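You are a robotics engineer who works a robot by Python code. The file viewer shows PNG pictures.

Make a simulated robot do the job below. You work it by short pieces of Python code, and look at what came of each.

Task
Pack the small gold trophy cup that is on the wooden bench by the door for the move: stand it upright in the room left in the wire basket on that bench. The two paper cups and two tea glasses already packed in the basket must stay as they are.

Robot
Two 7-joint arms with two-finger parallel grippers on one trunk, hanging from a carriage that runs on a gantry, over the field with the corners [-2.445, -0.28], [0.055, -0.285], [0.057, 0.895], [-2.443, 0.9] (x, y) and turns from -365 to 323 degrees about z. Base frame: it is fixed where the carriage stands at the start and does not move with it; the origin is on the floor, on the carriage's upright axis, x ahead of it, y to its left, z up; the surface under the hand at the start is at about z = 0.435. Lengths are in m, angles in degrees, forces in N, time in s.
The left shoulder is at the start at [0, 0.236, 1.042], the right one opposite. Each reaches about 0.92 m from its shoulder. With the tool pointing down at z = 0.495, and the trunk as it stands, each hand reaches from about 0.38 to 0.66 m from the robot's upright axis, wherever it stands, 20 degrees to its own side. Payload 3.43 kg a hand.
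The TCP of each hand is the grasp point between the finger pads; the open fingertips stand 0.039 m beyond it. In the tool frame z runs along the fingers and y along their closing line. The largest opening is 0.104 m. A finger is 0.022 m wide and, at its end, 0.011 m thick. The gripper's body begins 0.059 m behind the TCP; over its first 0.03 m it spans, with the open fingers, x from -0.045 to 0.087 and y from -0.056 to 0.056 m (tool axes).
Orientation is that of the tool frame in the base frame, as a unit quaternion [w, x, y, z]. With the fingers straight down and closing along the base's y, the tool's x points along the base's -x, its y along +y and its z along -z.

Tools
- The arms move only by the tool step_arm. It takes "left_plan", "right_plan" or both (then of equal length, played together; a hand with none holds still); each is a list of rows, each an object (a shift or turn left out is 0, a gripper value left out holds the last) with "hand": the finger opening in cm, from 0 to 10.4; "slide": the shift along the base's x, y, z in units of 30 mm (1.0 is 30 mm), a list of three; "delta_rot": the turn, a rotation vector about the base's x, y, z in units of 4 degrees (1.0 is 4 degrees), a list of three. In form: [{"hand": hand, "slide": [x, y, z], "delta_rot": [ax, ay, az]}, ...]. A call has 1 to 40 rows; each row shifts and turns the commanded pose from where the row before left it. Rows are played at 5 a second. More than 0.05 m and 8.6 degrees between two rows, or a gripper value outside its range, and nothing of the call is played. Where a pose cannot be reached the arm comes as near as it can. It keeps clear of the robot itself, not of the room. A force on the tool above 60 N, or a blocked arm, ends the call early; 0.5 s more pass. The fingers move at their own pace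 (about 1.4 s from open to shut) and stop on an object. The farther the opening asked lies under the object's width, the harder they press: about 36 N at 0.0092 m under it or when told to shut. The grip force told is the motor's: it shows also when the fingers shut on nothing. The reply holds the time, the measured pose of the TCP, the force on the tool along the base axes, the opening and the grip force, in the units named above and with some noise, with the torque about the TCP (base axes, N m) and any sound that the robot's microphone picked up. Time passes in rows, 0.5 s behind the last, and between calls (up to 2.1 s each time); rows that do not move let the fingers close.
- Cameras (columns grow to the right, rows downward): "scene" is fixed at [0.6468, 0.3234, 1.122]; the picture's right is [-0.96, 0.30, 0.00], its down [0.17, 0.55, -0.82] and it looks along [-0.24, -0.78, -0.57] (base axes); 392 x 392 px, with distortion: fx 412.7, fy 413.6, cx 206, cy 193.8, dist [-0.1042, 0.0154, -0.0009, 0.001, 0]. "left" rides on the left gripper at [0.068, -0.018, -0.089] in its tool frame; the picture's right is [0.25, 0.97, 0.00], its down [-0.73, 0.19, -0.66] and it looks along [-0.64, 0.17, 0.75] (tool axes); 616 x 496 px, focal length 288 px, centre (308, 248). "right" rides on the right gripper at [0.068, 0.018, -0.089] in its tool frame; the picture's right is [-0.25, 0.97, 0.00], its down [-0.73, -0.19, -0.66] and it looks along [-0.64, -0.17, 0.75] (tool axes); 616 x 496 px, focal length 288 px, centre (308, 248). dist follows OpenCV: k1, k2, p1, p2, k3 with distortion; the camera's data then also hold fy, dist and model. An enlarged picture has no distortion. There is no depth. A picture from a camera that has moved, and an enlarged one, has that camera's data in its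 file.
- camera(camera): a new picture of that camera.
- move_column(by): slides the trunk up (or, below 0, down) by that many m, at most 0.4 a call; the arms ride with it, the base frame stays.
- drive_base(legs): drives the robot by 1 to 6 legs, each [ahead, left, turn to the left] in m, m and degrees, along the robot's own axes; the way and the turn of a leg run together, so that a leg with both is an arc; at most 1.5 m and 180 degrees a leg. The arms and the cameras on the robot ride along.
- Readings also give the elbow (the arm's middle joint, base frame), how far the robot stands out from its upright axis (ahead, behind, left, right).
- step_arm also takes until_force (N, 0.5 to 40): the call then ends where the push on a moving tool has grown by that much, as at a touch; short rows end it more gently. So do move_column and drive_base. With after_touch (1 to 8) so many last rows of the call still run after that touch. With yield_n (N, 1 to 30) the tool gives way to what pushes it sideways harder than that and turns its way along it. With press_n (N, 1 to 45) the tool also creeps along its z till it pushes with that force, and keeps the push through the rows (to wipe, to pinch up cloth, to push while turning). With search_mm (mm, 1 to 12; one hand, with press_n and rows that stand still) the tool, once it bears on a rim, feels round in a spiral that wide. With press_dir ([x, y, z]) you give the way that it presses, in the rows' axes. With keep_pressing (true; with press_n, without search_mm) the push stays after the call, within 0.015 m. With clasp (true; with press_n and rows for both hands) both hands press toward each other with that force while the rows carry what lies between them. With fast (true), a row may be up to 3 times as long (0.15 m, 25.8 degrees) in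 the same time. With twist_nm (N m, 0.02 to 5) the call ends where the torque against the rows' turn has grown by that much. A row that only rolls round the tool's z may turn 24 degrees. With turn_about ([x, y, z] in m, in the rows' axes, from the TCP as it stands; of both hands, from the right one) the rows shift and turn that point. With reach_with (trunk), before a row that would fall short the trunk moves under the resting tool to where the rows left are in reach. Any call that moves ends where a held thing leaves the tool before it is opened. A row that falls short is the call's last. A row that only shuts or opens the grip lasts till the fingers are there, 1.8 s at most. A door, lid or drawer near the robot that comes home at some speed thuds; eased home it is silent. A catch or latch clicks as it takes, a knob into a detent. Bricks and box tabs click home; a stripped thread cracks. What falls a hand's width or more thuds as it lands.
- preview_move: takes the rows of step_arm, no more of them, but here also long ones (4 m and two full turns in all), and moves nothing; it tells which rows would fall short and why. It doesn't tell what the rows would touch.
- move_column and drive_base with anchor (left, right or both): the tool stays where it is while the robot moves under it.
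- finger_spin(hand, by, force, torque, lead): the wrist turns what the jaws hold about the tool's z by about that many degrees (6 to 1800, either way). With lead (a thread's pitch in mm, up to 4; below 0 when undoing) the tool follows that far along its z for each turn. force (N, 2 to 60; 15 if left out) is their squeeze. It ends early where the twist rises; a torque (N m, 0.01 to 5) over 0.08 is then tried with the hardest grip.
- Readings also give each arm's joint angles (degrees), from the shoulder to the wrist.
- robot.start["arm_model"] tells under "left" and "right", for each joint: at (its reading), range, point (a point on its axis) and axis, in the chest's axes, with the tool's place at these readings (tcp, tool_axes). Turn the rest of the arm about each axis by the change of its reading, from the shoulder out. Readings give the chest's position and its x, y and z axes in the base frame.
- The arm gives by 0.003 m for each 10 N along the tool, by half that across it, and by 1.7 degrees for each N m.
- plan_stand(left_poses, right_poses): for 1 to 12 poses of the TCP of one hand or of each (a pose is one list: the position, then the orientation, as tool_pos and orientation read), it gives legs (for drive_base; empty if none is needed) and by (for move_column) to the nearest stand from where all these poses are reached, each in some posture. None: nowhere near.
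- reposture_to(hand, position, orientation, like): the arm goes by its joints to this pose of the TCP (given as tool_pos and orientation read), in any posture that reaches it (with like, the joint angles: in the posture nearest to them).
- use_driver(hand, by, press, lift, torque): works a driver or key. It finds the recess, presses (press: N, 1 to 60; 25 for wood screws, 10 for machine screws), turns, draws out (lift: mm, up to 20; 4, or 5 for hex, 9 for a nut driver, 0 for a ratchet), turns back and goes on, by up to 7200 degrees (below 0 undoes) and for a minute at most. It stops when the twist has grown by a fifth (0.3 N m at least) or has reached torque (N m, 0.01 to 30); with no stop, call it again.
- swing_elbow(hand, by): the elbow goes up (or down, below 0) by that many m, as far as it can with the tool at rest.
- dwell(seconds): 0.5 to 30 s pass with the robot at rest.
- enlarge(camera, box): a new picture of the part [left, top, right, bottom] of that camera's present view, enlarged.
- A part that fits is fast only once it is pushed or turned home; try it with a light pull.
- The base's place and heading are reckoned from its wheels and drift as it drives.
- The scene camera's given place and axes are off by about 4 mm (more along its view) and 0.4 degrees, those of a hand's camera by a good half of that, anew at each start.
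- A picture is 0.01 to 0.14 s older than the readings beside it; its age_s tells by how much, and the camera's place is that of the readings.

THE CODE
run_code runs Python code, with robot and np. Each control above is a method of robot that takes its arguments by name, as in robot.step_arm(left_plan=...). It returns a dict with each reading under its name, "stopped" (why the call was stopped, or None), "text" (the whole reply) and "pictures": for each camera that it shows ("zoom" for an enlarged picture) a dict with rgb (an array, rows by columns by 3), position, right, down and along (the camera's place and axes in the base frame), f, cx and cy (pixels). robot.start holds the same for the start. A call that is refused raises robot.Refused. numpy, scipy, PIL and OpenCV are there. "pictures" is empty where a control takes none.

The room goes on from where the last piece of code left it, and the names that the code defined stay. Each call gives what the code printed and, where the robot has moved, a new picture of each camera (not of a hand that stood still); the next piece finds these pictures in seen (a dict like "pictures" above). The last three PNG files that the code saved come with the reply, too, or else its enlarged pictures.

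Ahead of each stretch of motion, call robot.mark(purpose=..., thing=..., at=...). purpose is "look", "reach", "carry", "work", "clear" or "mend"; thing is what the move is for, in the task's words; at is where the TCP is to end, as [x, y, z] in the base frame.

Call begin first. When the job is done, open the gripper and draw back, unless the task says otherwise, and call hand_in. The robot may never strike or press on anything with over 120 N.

Request:
begin()

```text
The code runs in /workdir/runs/start0.
time: 0.0
left_tool_pos: [0.3287, -0.0292, 0.7437]
left_orientation: [0.0, 0.0, 1.0, 0.0]
left_ft_force: [-0.4, -0.9, 0.3]
left_moment: [0.0, 0.0, 0.01]
left_width: 0.1044
left_finger_force: 0.1
left_joint angles: [-38.8, -29.2, 78.5, 67.3, 69.4, -158.7, 108.2]
left_elbow: [0.053, 0.1927, 0.8252]
right_tool_pos: [0.2778, -0.3864, 0.7018]
right_orientation: [0.001, 0.0, 1.0, 0.0]
right_ft_force: [0.3, 0.8, 0.3]
right_moment: [-0.02, 0.0, -0.01]
right_width: 0.1038
right_finger_force: 0.0
right_joint angles: [28.5, -59.8, 79.4, 90.8, 56.0, -142.8, 27.5]
right_elbow: [-0.0424, -0.2135, 0.8203]
trunk travel left (down, up): [-0.055, 0.585]
robot x, y, heading: [-0.0008, 0.0004, -0.0]
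stands out: [0.387, 0.21, 0.372, 0.453]
chest position: [-0.0005, 0.0001, 1.042]
chest axes: [[1.0, 0.0, 0.0], [0.0, 1.0, 0.0], [0.0, 0.0, 1.0]]
at 0 s; pictures: scene, right, left
```

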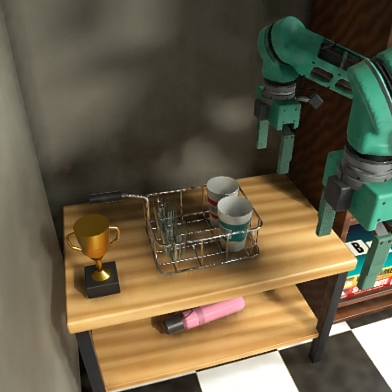

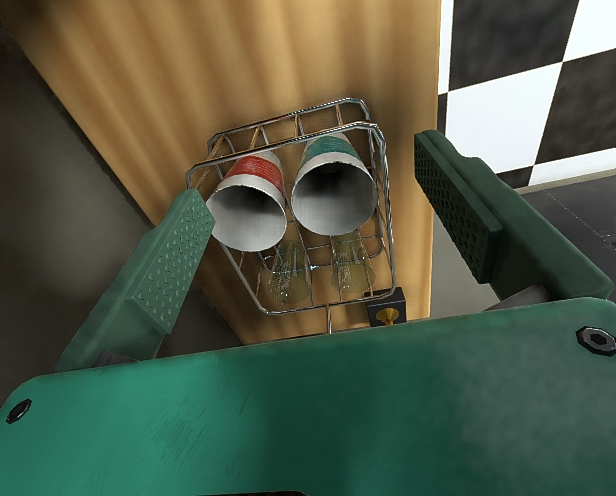

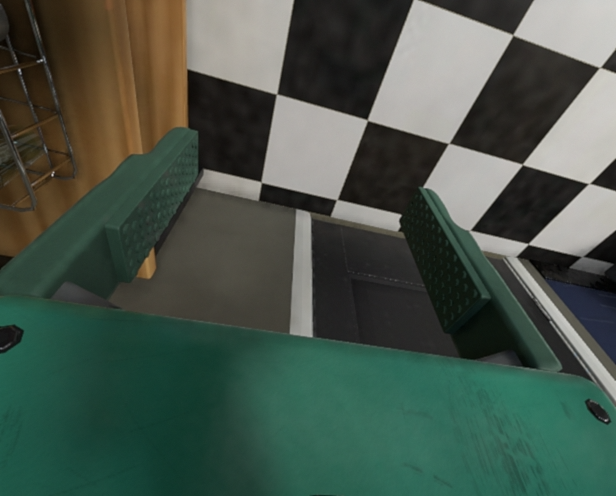

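```python
from PIL import Image
import json
print(robot.start.keys())
for k,v in robot.start['pictures'].items():
    print(k,{a:(b if a!='rgb' else b.shape) for a,b in v.items()})
print(robot.start['arm_model'])
z1=robot.enlarge(camera='scene',box=[50,190,160,310])
z2=robot.enlarge(camera='scene',box=[135,155,275,295])
z3=robot.enlarge(camera='right',box=[170,80,430,350])
for i,z in enumerate([z1,z2,z3]):
    p=z['pictures']['zoom']
    print({a:(b if a!='rgb' else b.shape) for a,b in p.items()})
    Image.fromarray(p['rgb']).save(f'z{i+1}.png')
```

```text
dict_keys(['stopped', 'text', 'time', 'left_tool_pos', 'left_orientation', 'left_ft_force', 'left_moment', 'left_width', 'left_finger_force', 'left_joint angles', 'left_elbow', 'right_tool_pos', 'right_orientation', 'right_ft_force', 'right_moment', 'right_width', 'right_finger_force', 'right_joint angles', 'right_elbow', 'trunk travel left (down, up)', 'robot x, y, heading', 'stands out', 'chest position', 'chest axes', 'pictures', 'arm_model'])
scene {'position': array([0.6468, 0.3234, 1.122 ]), 'right': array([-0.9554,  0.2955,  0.    ]), 'down': array([ 0.169 ,  0.5465, -0.8202]), 'along': array([-0.2423, -0.7836, -0.572 ]), 'f': 412.7, 'cx': 206.0, 'cy': 193.8, 'fy': 413.6, 'dist': array([-0.1042,  0.0154, -0.0009,  0.001 ,  0.    ]), 'model': 'radial', 'age_s': 0.096, 'rgb': (392, 392, 3)}
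right {'position': array([ 0.211 , -0.3686,  0.7906]), 'right': array([ 0.2536,  0.9673, -0.0017]), 'down': array([ 0.729 , -0.19  ,  0.6576]), 'along': array([ 0.6358, -0.168 , -0.7533]), 'f': 287.8, 'cx': 308.0, 'cy': 248.0, 'age_s': 0.1, 'rgb': (496, 616, 3)}
left {'position': array([ 0.2622, -0.0455,  0.8348]), 'right': array([-2.529e-01,  9.675e-01,  1.000e-04]), 'down': array([0.728 , 0.1902, 0.6587]), 'along': array([ 0.6373,  0.1666, -0.7524]), 'f': 287.8, 'cx': 308.0, 'cy': 248.0, 'age_s': 0.093, 'rgb': (496, 616, 3)}
{'left': {'at': [-38.82, -29.2, 78.55, 67.3, 69.37, -158.68, 108.19], 'range': [[-107.0, 107.0], [-66.0, 124.0], [-26.0, 95.0], [2.0, 147.0], [-164.0, 164.0], [-164.0, 164.0], [-172.0, 172.0]], 'point': [[0.0, 0.2359, 0.1028], [0.0, 0.2359, 0.0], [-0.0615, 0.2854, -0.1411], [0.0532, 0.1931, -0.218], [0.1502, 0.115, -0.1975], [0.3285, -0.0284, -0.0826], [0.3285, -0.0284, -0.1526]], 'axis': [[0.0, 0.0, 1.0], [-0.6269, -0.7791, 0.0], [-0.6269, -0.7791, 0.0], [-0.6269, -0.7791, 0.0], [-0.6963, 0.5603, -0.4487], [-0.8228, 0.2705, 0.4998], [-0.0004, 0.0001, 1.0]], 'slides': [False, False, False, False, False, False, False], 'tcp': [0.3286, -0.0285, -0.2971], 'tool_axes': [[-1.0, 0.0001, -0.0004], [0.0001, 1.0, -0.0001], [0.0004, -0.0001, -1.0]]}, 'right': {'at': [28.51, -59.83, 79.37, 90.8, 56.04, -142.82, 27.52], 'range': [[-107.0, 107.0], [-66.0, 124.0], [-26.0, 95.0], [2.0, 147.0], [-164.0, 164.0], [-164.0, 164.0], [-172.0, 172.0]], 'point': [[0.0, -0.2359, 0.1028], [0.0, -0.2359, 0.0], [-0.1228, -0.1692, -0.0812], [-0.0442, -0.2119, -0.2211], [0.0665, -0.272, -0.2144], [0.2775, -0.3866, -0.1254], [0.2775, -0.3867, -0.1954]], 'axis': [[0.0, 0.0, -1.0], [-0.4773, -0.8787, 0.0], [-0.4773, -0.8787, 0.0], [-0.4773, -0.8787, 0.0], [0.8239, -0.4476, 0.3476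], [0.4006, -0.7681, -0.4996], [0.0, -0.0007, -1.0]], 'slides': [False, False, False, False, False, False, False], 'tcp': [0.2775, -0.3868, -0.3399], 'tool_axes': [[-1.0, -0.0006, 0.0], [-0.0006, 1.0, -0.0007], [0.0, -0.0007, -1.0]]}}
{'position': array([0.6468, 0.3234, 1.122 ]), 'right': array([-0.9554,  0.2955,  0.    ]), 'down': array([ 0.169 ,  0.5465, -0.8202]), 'along': array([-0.2423, -0.7836, -0.572 ]), 'f': 1317.5, 'cx': 524.8, 'cy': 12.0, 'age_s': 0.096, 'rgb': (392, 392, 3)}
{'position': array([0.6468, 0.3234, 1.122 ]), 'right': array([-0.9554,  0.2955,  0.    ]), 'down': array([ 0.169 ,  0.5465, -0.8202]), 'along': array([-0.2423, -0.7836, -0.572 ]), 'f': 1143.5, 'cx': 198.9, 'cy': 108.3, 'age_s': 0.096, 'rgb': (392, 392, 3)}
{'position': array([ 0.211 , -0.3686,  0.7906]), 'right': array([ 0.2536,  0.9673, -0.0017]), 'down': array([ 0.729 , -0.19  ,  0.6576]), 'along': array([ 0.6358, -0.168 , -0.7533]), 'f': 528.7, 'cx': 322.7, 'cy': 308.6, 'age_s': 0.1, 'rgb': (496, 616, 3)}
at 0 s; pictures: z1.png, z2.png, z3.png
```

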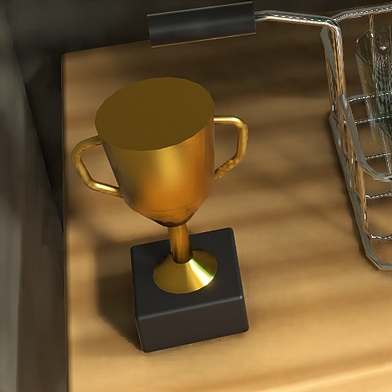

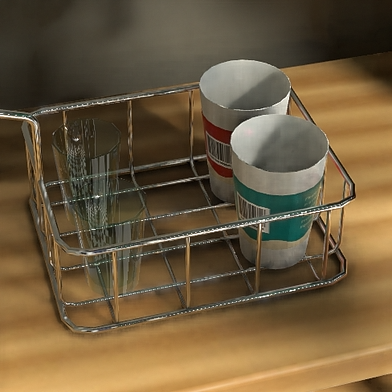

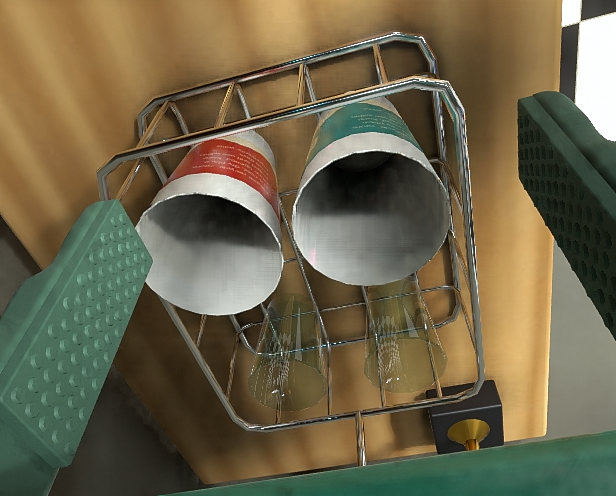

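```python
import cv2
def ray(p,u,v):
    if 'dist' in p and p.get('dist') is not None:
        K=np.array([[p['f'],0,p['cx']],[0,p.get('fy',p['f']),p['cy']],[0,0,1]])
        x,y=cv2.undistortPoints(np.array([[[u,v]]],float),K,np.array(p['dist'],float))[0,0]
    else:
        x=(u-p['cx'])/p['f'];y=(v-p['cy'])/p['f']
    d=np.array(p['along'])+x*np.array(p['right'])+y*np.array(p['down'])
    return np.array(p['position'],float),d/np.linalg.norm(d)
def onz(p,u,v,z):
    o,d=ray(p,u,v);return o+d*(z-o[2])/d[2]
def proj(p,P):
    d=np.array(P,float)-p['position'];z=d@p['along'];x=d@p['right']/z;y=d@p['down']/z
    if p.get('dist') is not None:
        k1,k2,p1,p2,k3=p['dist'];r2=x*x+y*y;s=1+k1*r2+k2*r2*r2
        x,y=x*s+2*p1*x*y+p2*(r2+2*x*x),y*s+p1*(r2+2*y*y)+2*p2*x*y
    return np.array([p['cx']+p['f']*x,p['cy']+p.get('fy',p['f'])*y])
def tri(*obs):
    A=np.zeros((3,3));b=np.zeros(3);R=[]
    for p,u,v in obs:
        o,d=ray(p,u,v);M=np.eye(3)-np.outer(d,d);A+=M;b+=M@o;R.append((o,M))
    P=np.linalg.solve(A,b)
    return P.round(4),[round(float(np.linalg.norm(M@(P-o))),4) for o,M in R]
def zoom(cam,box,name,s=2):
    p=robot.enlarge(camera=cam,box=box)['pictures']['zoom']
    im=Image.fromarray(p['rgb']);im=im.resize((im.width*s,im.height*s),Image.LANCZOS);im.save(name)
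    q=dict(p);q['rgb']=np.array(im);q['f']=p['f']*s;q['cx']=(p['cx']+.5)*s-.5;q['cy']=(p['cy']+.5)*s-.5
    return q
A=zoom('scene',[55,205,135,305],'a.png')
B=zoom('scene',[140,165,270,285],'b.png')
C=zoom('right',[240,210,420,345],'c.png')
for q in (A,B,C): print(q['f'],q['cx'],q['cy'],q['rgb'].shape)
```

```text
3159.2 1257.1 -85.7 (784, 784, 3)
2468.8 398.7 203.9 (784, 784, 3)
1970.0 465.9 294.5 (992, 1232, 3)
at 0 s; pictures: a.png, b.png, c.png
```

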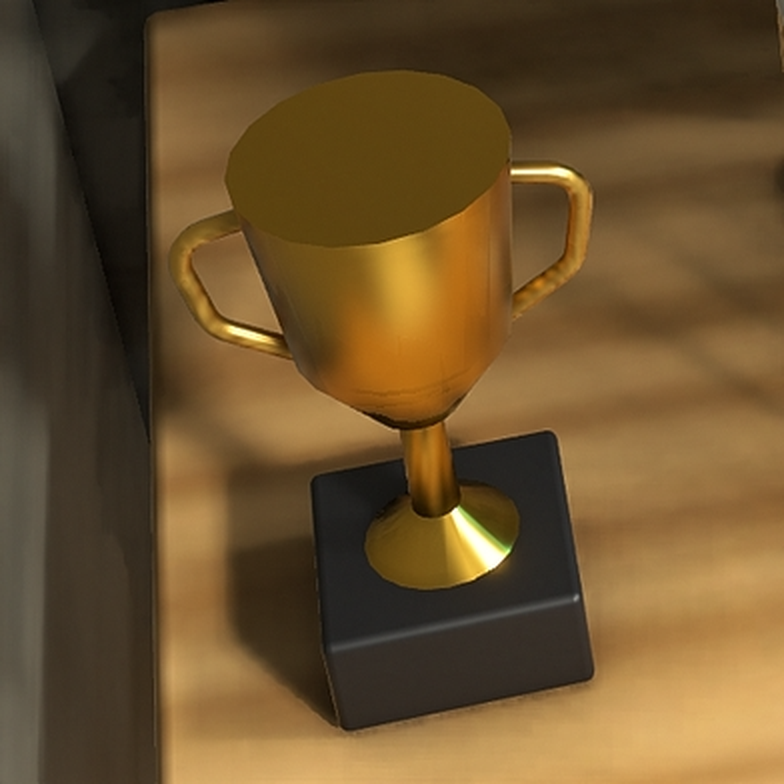

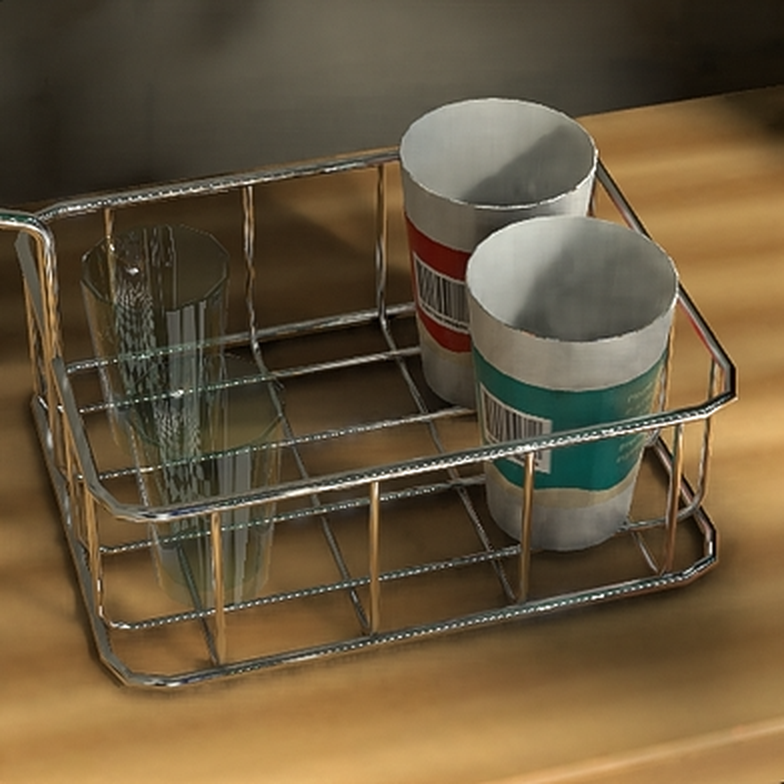

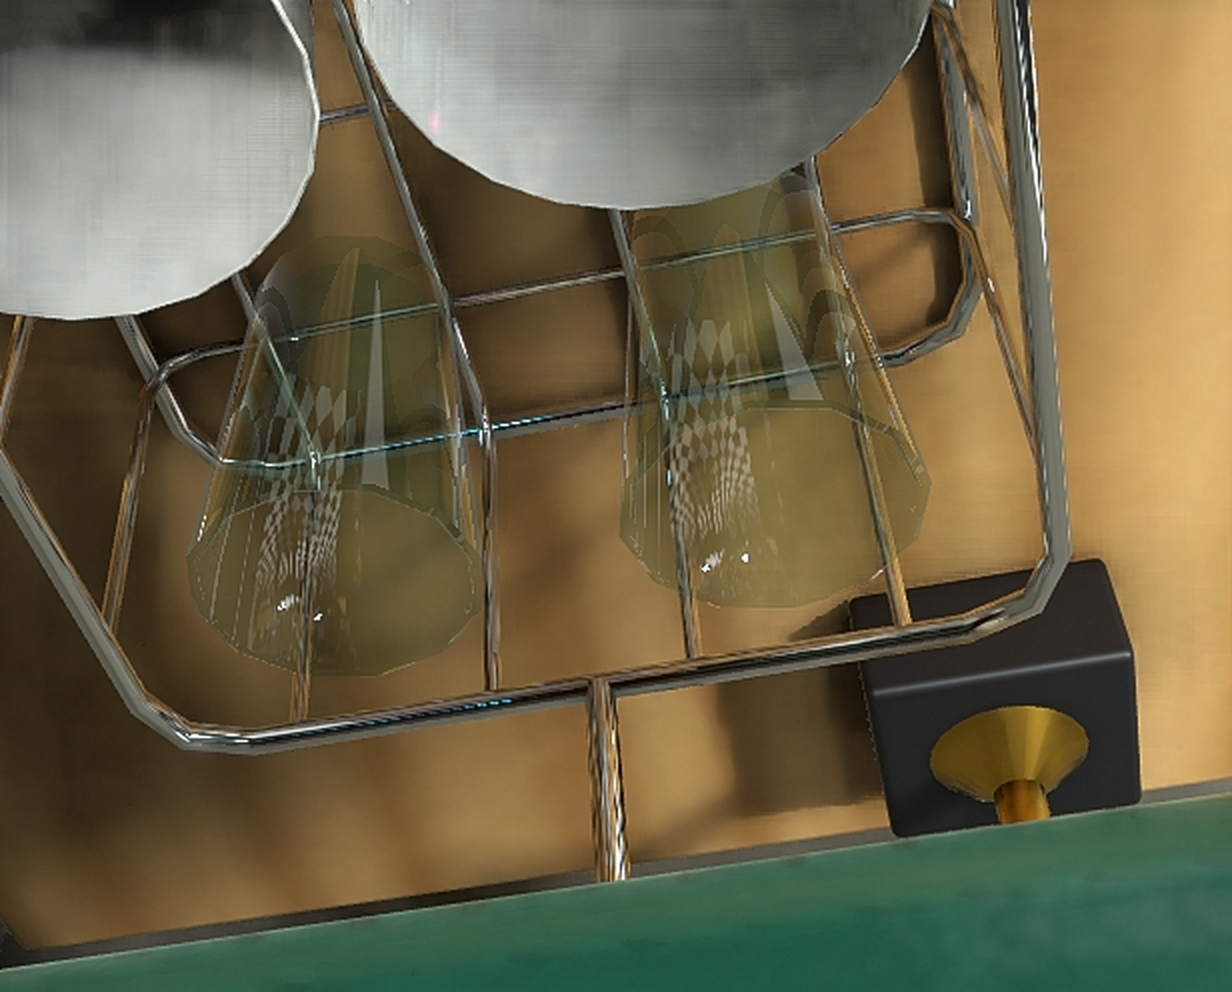

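```python
for a,c in [((553,433),(875,692)),((578,598),(1130,652)),((331,646),(1140,800)),((313,478),(897,836)),((594,678),(1103,560))]:
    print(tri((A,*a),(C,*c)))
D=zoom('right',[175,85,415,285],'d.png')
print(D['f'],D['cx'],D['cy'])
E=zoom('left',[0,0,260,300],'e.png')
F=zoom('scene',[0,100,392,392],'f.png')
```

```text
(array([ 0.6441, -0.3729,  0.4712]), [0.0025, 0.0025])
(array([ 0.6452, -0.3074,  0.4703]), [0.0025, 0.0025])
(array([ 0.7109, -0.3077,  0.4718]), [0.0029, 0.0029])
(array([ 0.712 , -0.3749,  0.4711]), [0.0025, 0.0025])
(array([ 0.6448, -0.3067,  0.4391]), [0.0021, 0.0021])
1427.6 680.9 808.9
at 0 s; pictures: d.png, e.png, f.png
```

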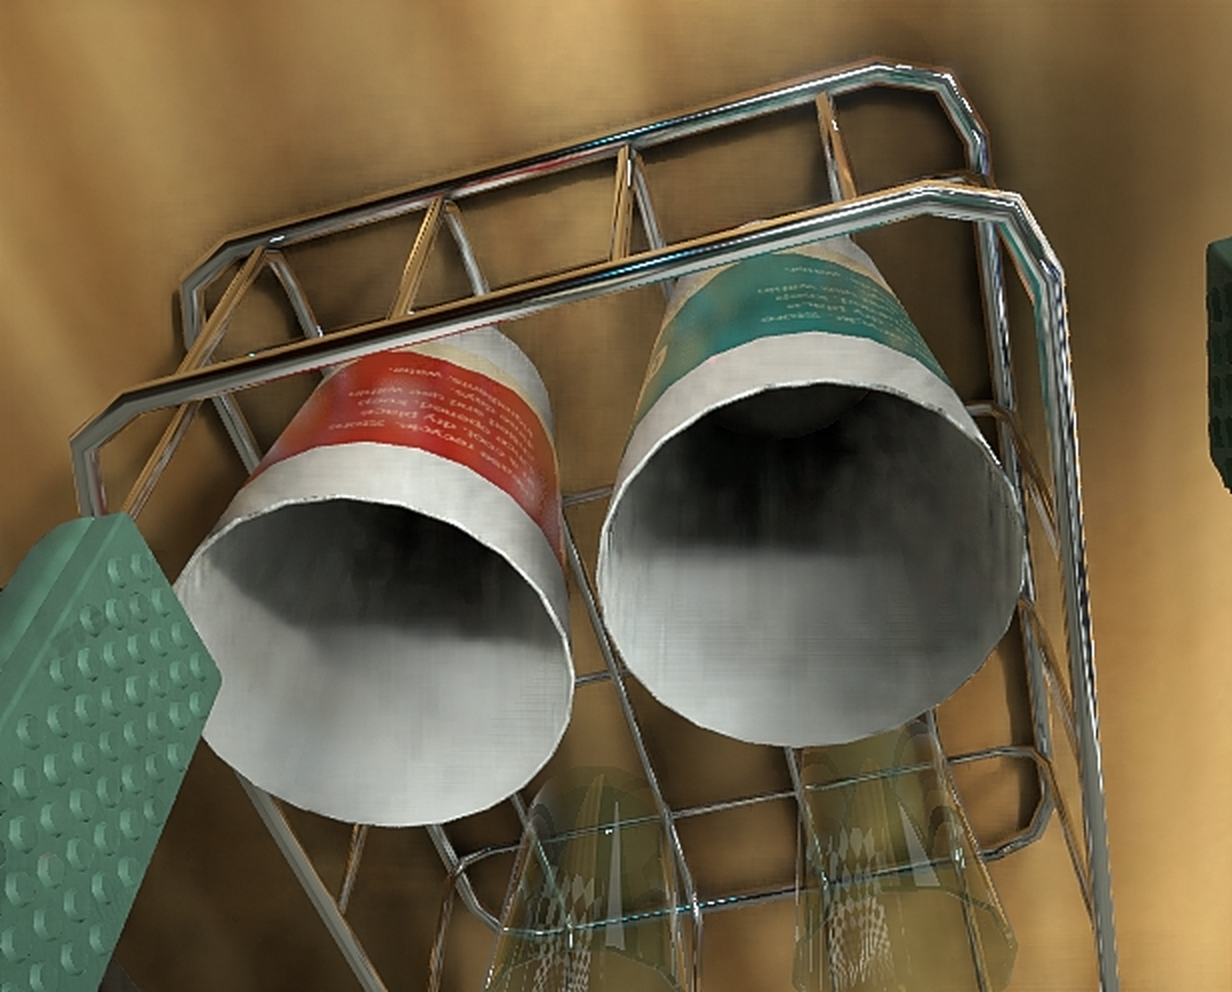

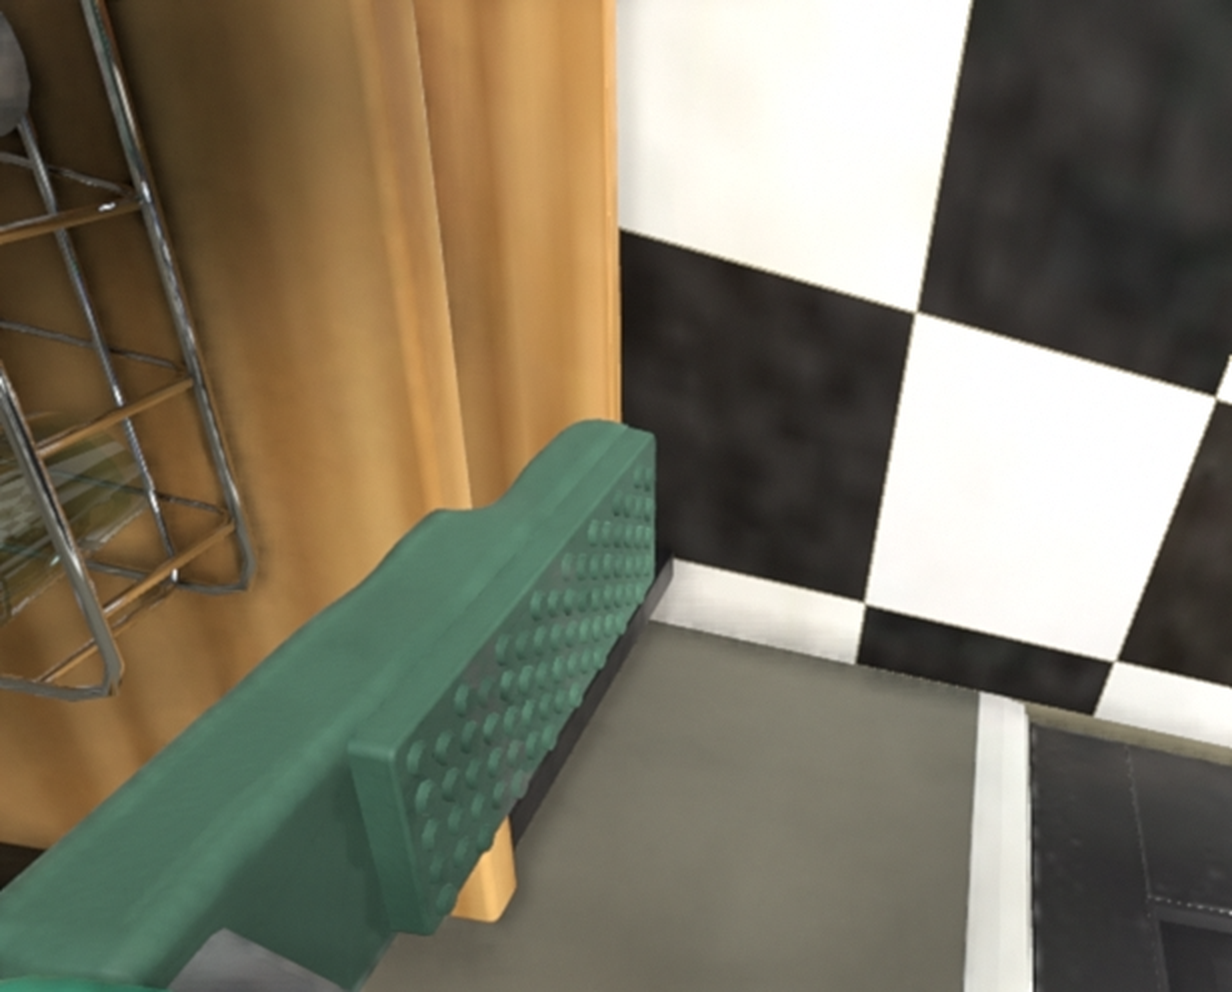

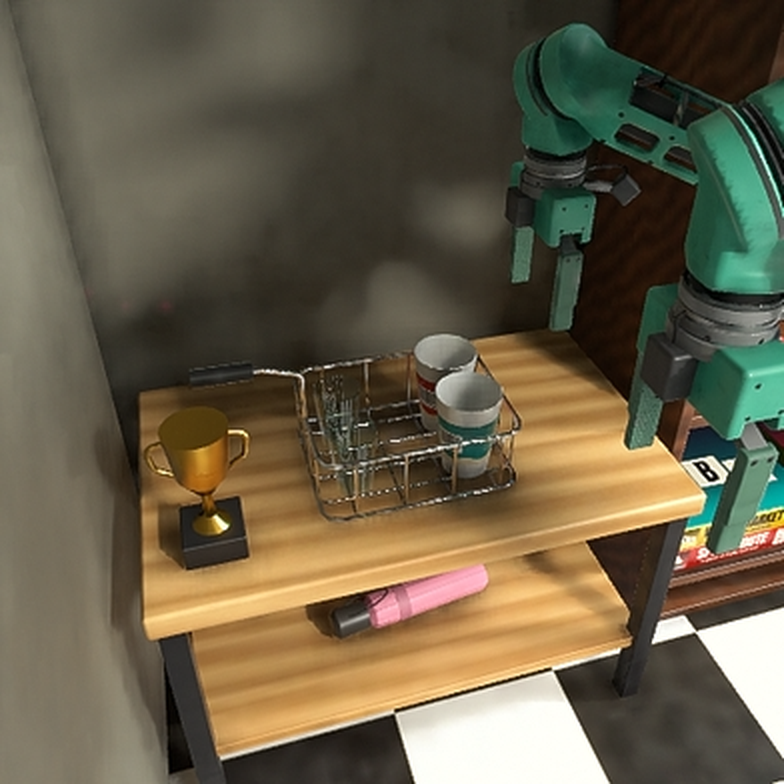

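```python
from scipy.optimize import least_squares
def fitc(obs,x0,fix=None):
    def f(x):
        r=[]
        for p,pts in obs:
            for u,v in pts:
                P=onz(p,u,v,x[2]);r.append(np.hypot(P[0]-x[0],P[1]-x[1])-x[3])
        if fix:
            for i,val in fix.items(): r.append(10*(x[i]-val))
        return r
    s=least_squares(f,x0);return s.x.round(4),np.abs(s.fun).max().round(4)
print('green',fitc([(B,[(467,280),(490,235),(570,215),(640,232),(678,280),(650,322),(570,341),(500,323)]),(D,[(598,580),(640,470),(820,382),(960,420),(1023,560),(975,680),(810,746),(660,695)])],[.35,-.36,.55,.04]))
print('red',fitc([(B,[(400,152),(430,112),(500,98),(565,115),(598,155),(570,193),(500,208),(430,193)]),(D,[(185,580),(250,515),(340,496),(500,555),(574,690),(520,790),(390,826),(250,782)])],[.35,-.45,.55,.04]))
print('glass far',fitc([(B,[(82,262),(110,234),(160,224),(210,235),(230,265),(210,298),(150,310),(100,295)]),(C,[(187,575),(220,515),(330,487),(440,515),(480,590),(440,655),(340,676),(235,650)])],[.5,-.45,.53,.03]))
print('glass near',fitc([(B,[(128,410),(160,448),(220,452),(265,438),(287,405),(270,372),(230,355)]),(C,[(620,530),(650,450),(770,408),(870,420),(930,490),(880,575),(770,608),(680,595)])],[.5,-.36,.53,.03]))
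for z in (.435,.471):
    print('plinth by scene at',z,[onz(A,*a,z).round(4) for a in ([(553,433),(578,598),(331,646),(313,478)] if z>.45 else [(343,730),(594,678)])])
    print('plinth by right at',z,[onz(C,*a,z).round(4) for a in ([(875,692),(1130,652),(1140,800),(897,836)] if z>.45 else [(851,600),(1103,560)])])
top=[(226,180),(250,122),(320,82),(400,70),(470,86),(511,135),(480,198),(410,234),(330,246),(260,230)]
print('trophy top',fitc([(A,top)],[.68,-.34,.6,.035],{1:-.341}))
print('bench',[onz(F,*a,.435).round(3) for a in [(139,392),(144,626),(705,496),(570,328)]])
print('wall',[onz(E,*a,0).round(3) for a in [(660,622),(860,663),(980,690)]])
print('basket bottom D',[onz(D,*a,.438).round(3) for a in [(270,240),(820,85),(985,170),(1040,720),(190,320),(470,900),(570,930),(960,860)]])
print('basket bottom B',[onz(B,*a,.438).round(3) for a in [(220,673),(670,582),(712,550),(100,640),(40,410),(250,335),(385,312)]])
# wire junctions
print(tri((B,216,511),(C,1040,450)))
print(tri((B,108,207),(C,108,635)))
print(tri((B,60,370),(C,600,685)))
```

```text
green (array([ 0.3586, -0.3822,  0.5586,  0.0403]), np.float64(0.0016))
red (array([ 0.3578, -0.4716,  0.5588,  0.0404]), np.float64(0.0011))
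glass far (array([ 0.5013, -0.4738,  0.5295,  0.0299]), np.float64(0.0025))
glass near (array([ 0.5022, -0.3841,  0.5288,  0.0296]), np.float64(0.0018))
plinth by scene at 0.435 [array([ 0.715 , -0.3147,  0.435 ]), array([ 0.646, -0.313,  0.435])]
plinth by right at 0.435 [array([ 0.6467, -0.3732,  0.435 ]), array([ 0.6472, -0.3049,  0.435 ])]
plinth by scene at 0.471 [array([ 0.6453, -0.3765,  0.471 ]), array([ 0.6465, -0.3097,  0.471 ]), array([ 0.7125, -0.312 ,  0.471 ]), array([ 0.7133, -0.3784,  0.471 ])]
plinth by right at 0.471 [array([ 0.641 , -0.3714,  0.471 ]), array([ 0.6409, -0.3063,  0.471 ]), array([ 0.7078, -0.3062,  0.471 ]), array([ 0.7084, -0.3734,  0.471 ])]
trophy top (array([ 0.6785, -0.341 ,  0.6112,  0.0355]), np.float64(0.0007))
bench [array([ 0.76 , -0.679,  0.435]), array([ 0.763, -0.253,  0.435]), array([ 0.093, -0.246,  0.435]), array([ 0.075, -0.653,  0.435])]
wall [array([ 0.807, -0.269,  0.   ]), array([ 0.804, -0.071,  0.   ]), array([0.805, 0.055, 0.   ])]
basket bottom D [array([ 0.306, -0.497,  0.438]), array([ 0.305, -0.361,  0.438]), array([ 0.333, -0.327,  0.438]), array([ 0.501, -0.33 ,  0.438]), array([ 0.319, -0.526,  0.438]), array([ 0.531, -0.529,  0.438]), array([ 0.554, -0.5  ,  0.438]), array([ 0.555, -0.362,  0.438])]
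basket bottom B [array([ 0.514, -0.336,  0.438]), array([ 0.332, -0.331,  0.438]), array([ 0.308, -0.343,  0.438]), array([ 0.554, -0.366,  0.438]), array([ 0.551, -0.511,  0.438]), array([ 0.451, -0.535,  0.438]), array([ 0.388, -0.533,  0.438])]
(array([ 0.5108, -0.3321,  0.5196]), [0.0031, 0.0031])
(array([ 0.5113, -0.5272,  0.5241]), [0.0016, 0.0016])
(array([ 0.5517, -0.4281,  0.5239]), [0.0005, 0.0005])
at 0 s; pictures: none, as the robot has not moved
```

```python
def ony(p,u,v,y):
    o,d=ray(p,u,v);return o+d*(y-o[1])/d[1]
Z1=z1['pictures']['zoom']
print('basket handle',[ony(Z1,*a,-.430).round(3) for a in [(150,30),(255,18),(200,10),(200,40),(328,25)]])
print('trophy handle',[(ony(A,*a,-.341)-[.6785,-.341,0]).round(4) for a in [(515,172),(565,172),(583,195),(593,200),(575,262),(587,268),(518,305),(520,317),(235,222),(195,235),(178,262),(168,262),(215,328),(208,337),(288,347)]])
print('bowl',[(ony(A,*a,-.341)-[.6785,-.341,0]).round(4) for a in [(511,150),(512,310),(495,360),(445,420),(228,190),(290,350),(325,395),(400,428)]])
objs=[(.3586,-.3822,.0404),(.3578,-.4716,.0404),(.5013,-.4738,.030),(.5022,-.3841,.030)]
def clr(c,a,hx=.034,hy=.034,objs=objs):
    R=np.array([[np.cos(a),np.sin(a)],[-np.sin(a),np.cos(a)]]);o=[]
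    for x,y,r in objs:
        q=np.abs(R@(np.array([x,y])-c))-[hx,hy];o.append(np.linalg.norm(np.maximum(q,0))-r)
    return np.array(o)
for a in range(0,50,5):
    best=max(((clr(np.array([x,y]),np.radians(a)).min(),x,y) for x in np.arange(.42,.45,.001) for y in np.arange(-.44,-.415,.001)))
    print(a,np.round(best,4),'handles',clr(np.array(best[1:]),np.radians(a),.056,.003).round(4))
from scipy.spatial.transform import Rotation as Ro
R0=Ro.from_quat([0,1,0,0])
def quat(yaw):
    q=(Ro.from_euler('z',yaw,degrees=True)*R0).as_quat();return [q[3],q[0],q[1],q[2]]
for yaw in (45,-45):
    print(robot.plan_stand(right_poses=[[.678,-.341,.68]+quat(0),[.678,-.341,.60]+quat(0),[.66,-.341,.76]+quat(0),[.437,-.428,.76]+quat(yaw),[.437,-.428,.605]+quat(yaw)])['text'])
p0=np.array(robot.start['right_tool_pos'])
print(robot.preview_move(right_plan=[{'slide':list((np.array([.678,-.341,.68])-p0)/.03)},{'slide':[0,0,-.08/.03]},{'slide':[0,0,.16/.03]}])['text'])
```

```text
basket handle [array([ 0.675, -0.43 ,  0.611]), array([ 0.606, -0.43 ,  0.607]), array([ 0.641, -0.43 ,  0.62 ]), array([ 0.644, -0.43 ,  0.596]), array([ 0.557, -0.43 ,  0.591])]
trophy handle [array([-0.0351, -0.    ,  0.5969]), array([-0.0476, -0.    ,  0.5939]), array([-0.0512,  0.    ,  0.5852]), array([-0.0535, -0.    ,  0.5829]), array([-0.0464, -0.    ,  0.5631]), array([-0.0492, -0.    ,  0.5602]), array([-0.0299, -0.    ,  0.5521]), array([-0.0299, -0.    ,  0.5478]), array([ 0.0353, -0.    ,  0.5976]), array([ 0.0454, -0.    ,  0.5959]), array([ 0.051 , -0.    ,  0.5883]), array([ 0.0534, -0.    ,  0.5889]), array([ 0.0463, -0.    ,  0.5644]), array([0.0485, 0.    , 0.5618]), array([ 0.0297, -0.    ,  0.5532])]
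bowl [array([-0.035 , -0.    ,  0.6043]), array([-0.0281, -0.    ,  0.5508]), array([-0.0214, -0.    ,  0.5345]), array([-0.0056, -0.    ,  0.5168]), array([ 0.0351, -0.    ,  0.6082]), array([0.0294, 0.    , 0.5521]), array([ 0.0234, -0.    ,  0.5342]), array([ 0.0064, -0.    ,  0.5172])]
0 [ 0.0036  0.435  -0.429 ] handles [0.0079 0.0045 0.0131 0.0134]
5 [ 0.0031  0.438  -0.423 ] handles [0.0083 0.0072 0.0232 0.0022]
10 [ 0.0031  0.44   -0.421 ] handles [ 0.0119  0.0065  0.0296 -0.0046]
15 [ 0.0037  0.442  -0.421 ] handles [ 0.0175  0.005   0.0333 -0.0093]
20 [ 0.0046  0.443  -0.422 ] handles [ 0.0236  0.0031  0.0356 -0.0124]
25 [ 0.0058  0.443  -0.424 ] handles [ 0.0302  0.0011  0.0368 -0.0134]
30 [ 0.0074  0.442  -0.425 ] handles [ 0.0354 -0.0002  0.0389 -0.0133]
35 [ 0.0095  0.44   -0.427 ] handles [ 0.04   -0.0027  0.0405 -0.0104]
40 [ 0.0117  0.438  -0.428 ] handles [ 0.0427 -0.0037  0.0428 -0.0081]
45 [ 0.0124  0.438  -0.428 ] handles [ 0.0451 -0.0014  0.0441 -0.0066]
legs: [[0.0555, 0.0006, 0.0], [0.0, 0.0, 30.0]]
by: 0.0
legs: [[0.0555, 0.0006, 0.0], [0.0, 0.0, 30.0]]
by: 0.0
right hand would fall short: row 2, 3 (row 2: the arm is stretched; short by 0.051 m and 0.0 degrees; another posture of the arm reaches the last pose; with reach_with the robot looks for a place from which the rows are in reach)
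at 0 s; pictures: scene
```

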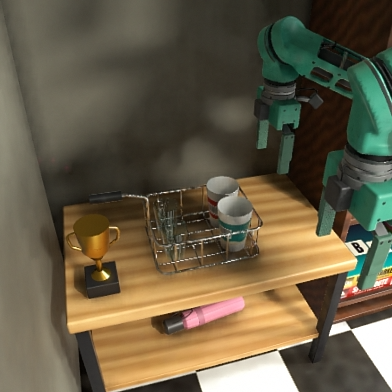

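```python
robot.mark(purpose='reach',thing='small gold trophy cup',at=[.677,-.340,.598])
r=robot.drive_base(legs=[[.053,-.005,30]])
print(r['text'])
def Rq(q): return Ro.from_quat([q[1],q[2],q[3],q[0]])
def yawof(r): return (Rq(r['right_orientation'])*R0.inv()).as_rotvec(degrees=True)
print(yawof(r))
p0=np.array(r['right_tool_pos'])
print(robot.preview_move(right_plan=[{'slide':list((np.array([.677,-.340,.68])-p0)/.03)},{'slide':[0,0,-.085/.03]},{'slide':[0,0,.16/.03]},{'slide':[-.24/.03,-.088/.03,0],'delta_rot':[0,0,-45/4]},{'slide':[0,0,-.16/.03]}])['text'])
```

```text
time: 2.0
left_tool_pos: [0.3493, 0.1509, 0.7443]
left_orientation: [0.001, -0.262, 0.965, 0.0]
left_ft_force: [0.1, -0.1, 0.1]
left_moment: [0.03, 0.0, -0.01]
left_width: 0.1044
left_finger_force: 0.1
left_joint angles: [-38.8, -29.2, 78.5, 67.3, 69.4, -158.7, 108.2]
left_elbow: [-0.0009, 0.2014, 0.8268]
right_tool_pos: [0.486, -0.1842, 0.7022]
right_orientation: [0.0, -0.262, 0.965, -0.001]
right_ft_force: [-1.0, -0.3, -0.8]
right_moment: [0.01, -0.04, 0.0]
right_width: 0.1038
right_finger_force: 0.0
right_joint angles: [28.5, -59.8, 79.4, 90.8, 56.0, -142.8, 27.5]
right_elbow: [0.1213, -0.1961, 0.8197]
trunk travel left (down, up): [-0.055, 0.585]
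robot x, y, heading: [0.0537, 0.0101, 30.3]
stands out: [0.387, 0.211, 0.372, 0.453]
chest position: [0.0507, 0.008, 1.0426]
chest axes: [[0.8625, 0.5061, -0.0004], [-0.5061, 0.8625, -0.0001], [0.0003, 0.0003, 1.0]]
[-0.11595253  0.         30.37956412]
every row is in reach
at 2 s; pictures: scene, right, left
```

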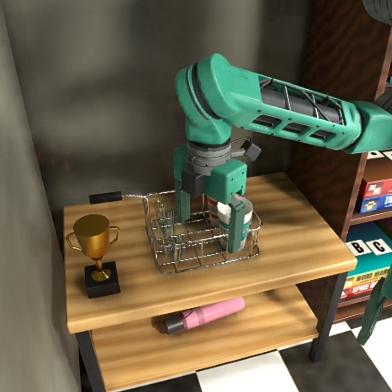

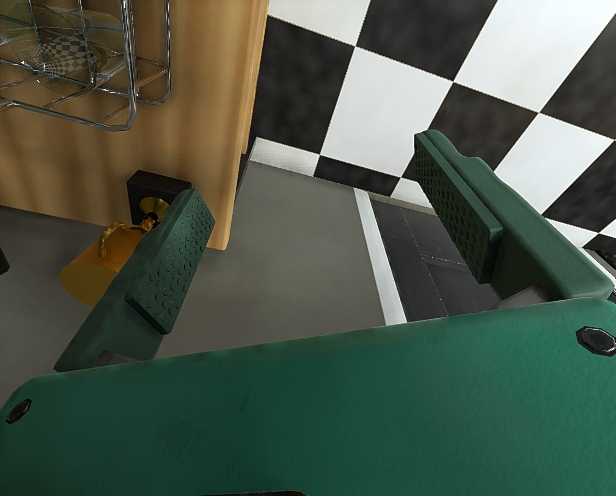

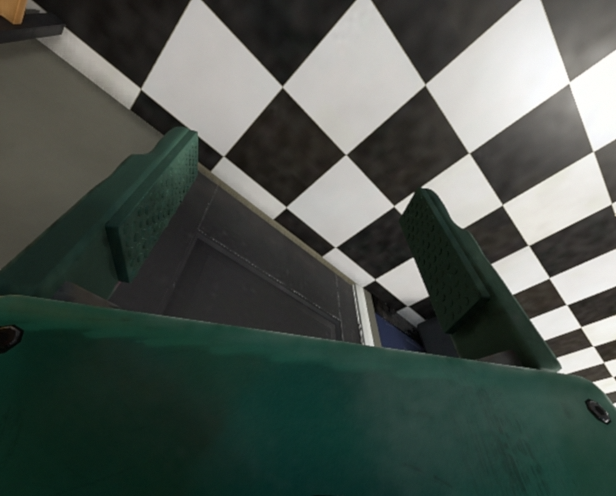

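```python
def circ(c,r,n=48): return [np.array([c[0]+r*np.cos(t),c[1]+r*np.sin(t),c[2]]) for t in np.linspace(0,2*np.pi,n)]
def trophy(c,yaw=0,z0=.435):
    R=Ro.from_euler('z',yaw,degrees=True);o=np.array([c[0],c[1],z0]);L=[]
    for z in (0,.036): L.append([o+R.apply([a*.034,b*.034,z]) for a,b in [(1,1),(1,-1),(-1,-1),(-1,1),(1,1)]])
    L.append(circ(o+[0,0,.176],.0355))
    for s in (1,-1): L.append([o+R.apply([s*a,0,b-.435]) for a,b in [(.035,.597),(.047,.595),(.051,.587),(.0463,.564),(.03,.5525)]])
    return L
rims=[circ((.3586,-.3822,.5586),.0403),circ((.3578,-.4716,.5588),.0404),circ((.5013,-.4738,.5295),.03),circ((.5022,-.3841,.5288),.03)]
def over(p,L,name):
    im=np.ascontiguousarray(p['rgb']).copy()
    for l in L:
        pts=np.array([proj(p,P) for P in l]);cv2.polylines(im,[np.round(pts*8).astype(np.int32)],False,(255,0,255),1,cv2.LINE_AA,3)
    Image.fromarray(im).save(name)
G=zoom('right',[0,0,300,320],'g.png')
over(G,trophy((.678,-.341))+rims,'g.png')
```

```text
at 2 s; pictures: g.png
```

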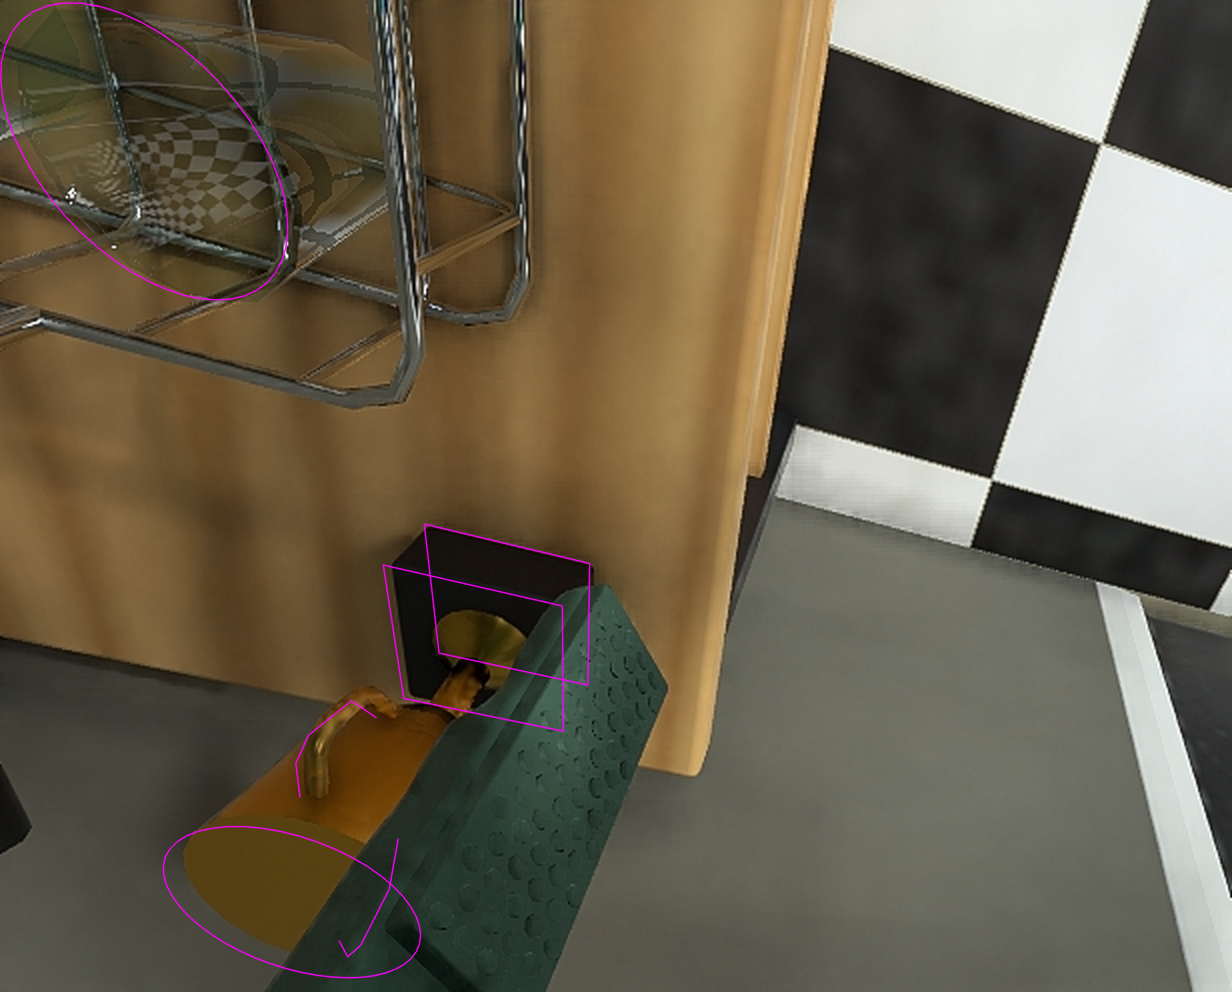

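```python
def rows(d,rot=(0,0,0),n=8,hand=None):
    t=np.linspace(0,1,n+1);s=np.diff(t*t*(3-2*t));o=[]
    for k in s:
        w={'slide':[float(x) for x in np.array(d)*k/.03],'delta_rot':[float(x) for x in np.array(rot)*k/4]}
        if hand is not None:w['hand']=hand
        o.append(w)
    return o
r=robot.step_arm(right_plan=rows(np.array([.678,-.339,.675])-p0,n=10,hand=9.6))
print(r['text'],yawof(r))
H=zoom('right',[170,60,470,330],'h0.png')
over(H,trophy((.678,-.339))+rims,'h.png')
```

```text
time: 4.3
left_tool_pos: [0.3487, 0.1509, 0.7446]
left_orientation: [0.001, -0.262, 0.965, 0.0]
left_ft_force: [0.2, 0.3, 0.2]
left_moment: [-0.02, 0.0, 0.0]
left_width: 0.1044
left_finger_force: 0.1
left_joint angles: [-38.8, -29.5, 79.6, 66.7, 69.9, -159.3, 108.8]
left_elbow: [-0.0029, 0.2039, 0.8242]
right_tool_pos: [0.6793, -0.3387, 0.6759]
right_orientation: [-0.001, -0.264, 0.965, 0.0]
right_ft_force: [-0.2, -0.4, 0.5]
right_moment: [-0.02, -0.01, 0.04]
right_width: 0.0959
right_finger_force: 0.0
right_joint angles: [46.3, -1.2, 61.0, 45.4, 49.2, -133.4, 2.9]
right_elbow: [0.3208, -0.2363, 0.8267]
right joints allow a turn about the tool's z of: [180.0, -180.0]
trunk travel left (down, up): [-0.055, 0.585]
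robot x, y, heading: [0.0538, 0.0102, 30.3]
stands out: [0.421, 0.152, 0.372, 0.68]
chest position: [0.0522, 0.0089, 1.0378]
chest axes: [[0.8623, 0.5065, 0.0], [-0.5065, 0.8623, 0.0], [0.0, 0.0, 1.0]] [ 0.          0.11591151 30.6006386 ]
at 4 s; pictures: scene, right, h0.png, h.png
```

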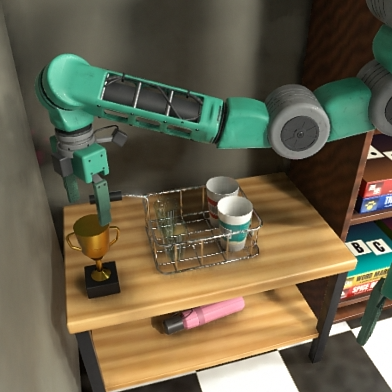

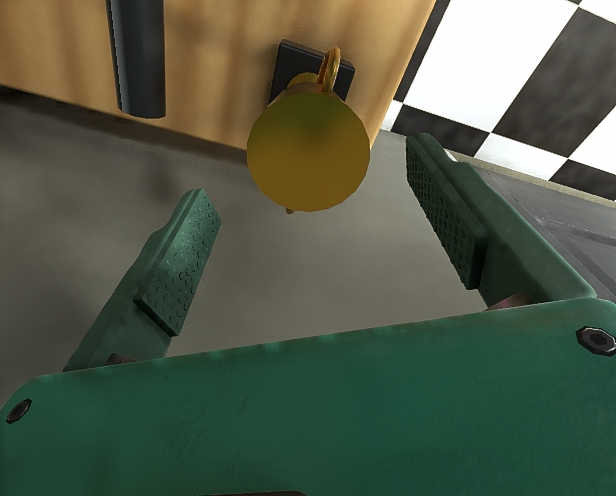

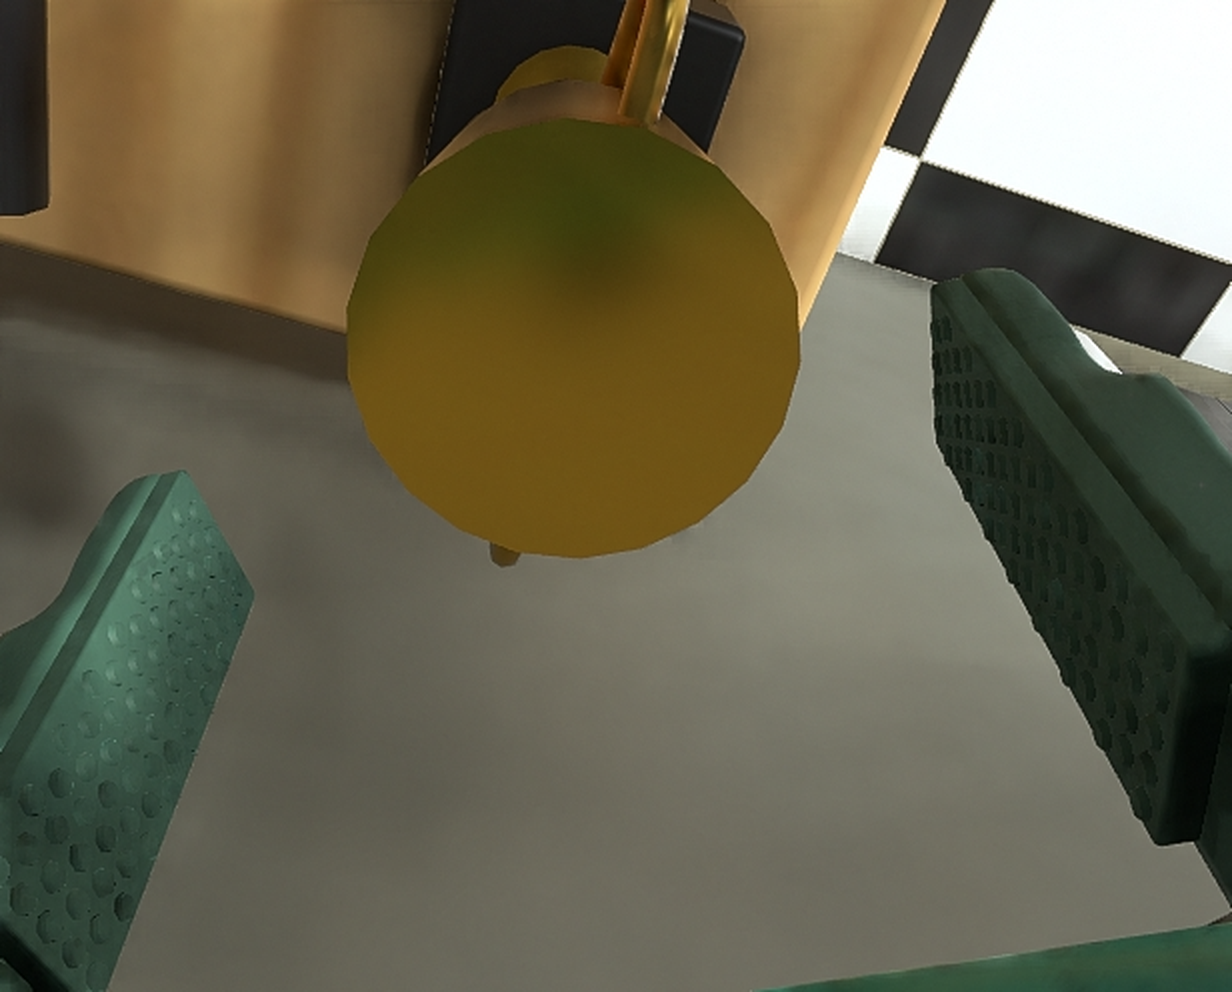

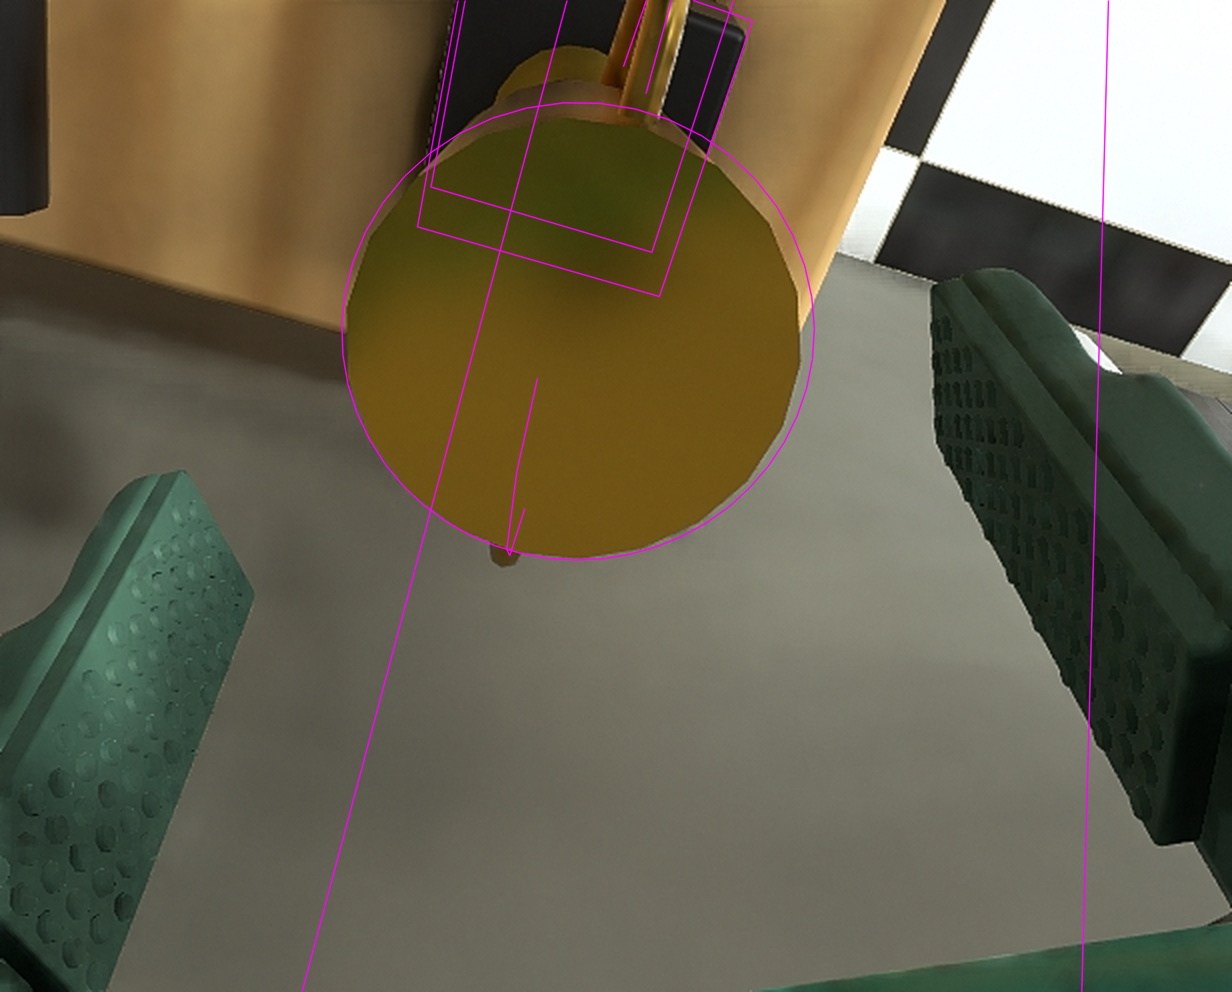

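```python
Hp=[(348,312),(371,238),(420,176),(488,135),(565,119),(645,128),(717,165),(770,223),(798,292),(800,362),(783,428),(748,482),(700,522),(643,548),(580,557),(457,527),(405,484),(366,425)]
Gp=[(184,852),(200,830),(250,825),(310,835),(350,853),(200,890),(240,925),(290,950)]
print(fitc([(H,Hp),(G,Gp)],[.68,-.34,.6,.035]))
print(fitc([(H,Hp),(A,top)],[.68,-.34,.6,.035]))
# check camera mount by finger pads: inner-face tip corners
tcp=np.array(r['right_tool_pos']);Rt=Rq(r['right_orientation'])
for uv in [(186,471),(254,596),(932,288),(936,440)]:
    P=onz(H,*uv,tcp[2]-.039);print(Rt.inv().apply(P-tcp).round(4))
```

```text
(array([ 0.6809, -0.3385,  0.6058,  0.0349]), np.float64(0.0043))
(array([ 0.6784, -0.3395,  0.6122,  0.0346]), np.float64(0.0016))
[ 0.0112 -0.052   0.039 ]
[-0.0103 -0.0524  0.039 ]
[0.0106 0.0468 0.039 ]
[-0.0101  0.0465  0.039 ]
at 4 s; pictures: none, as the robot has not moved
```

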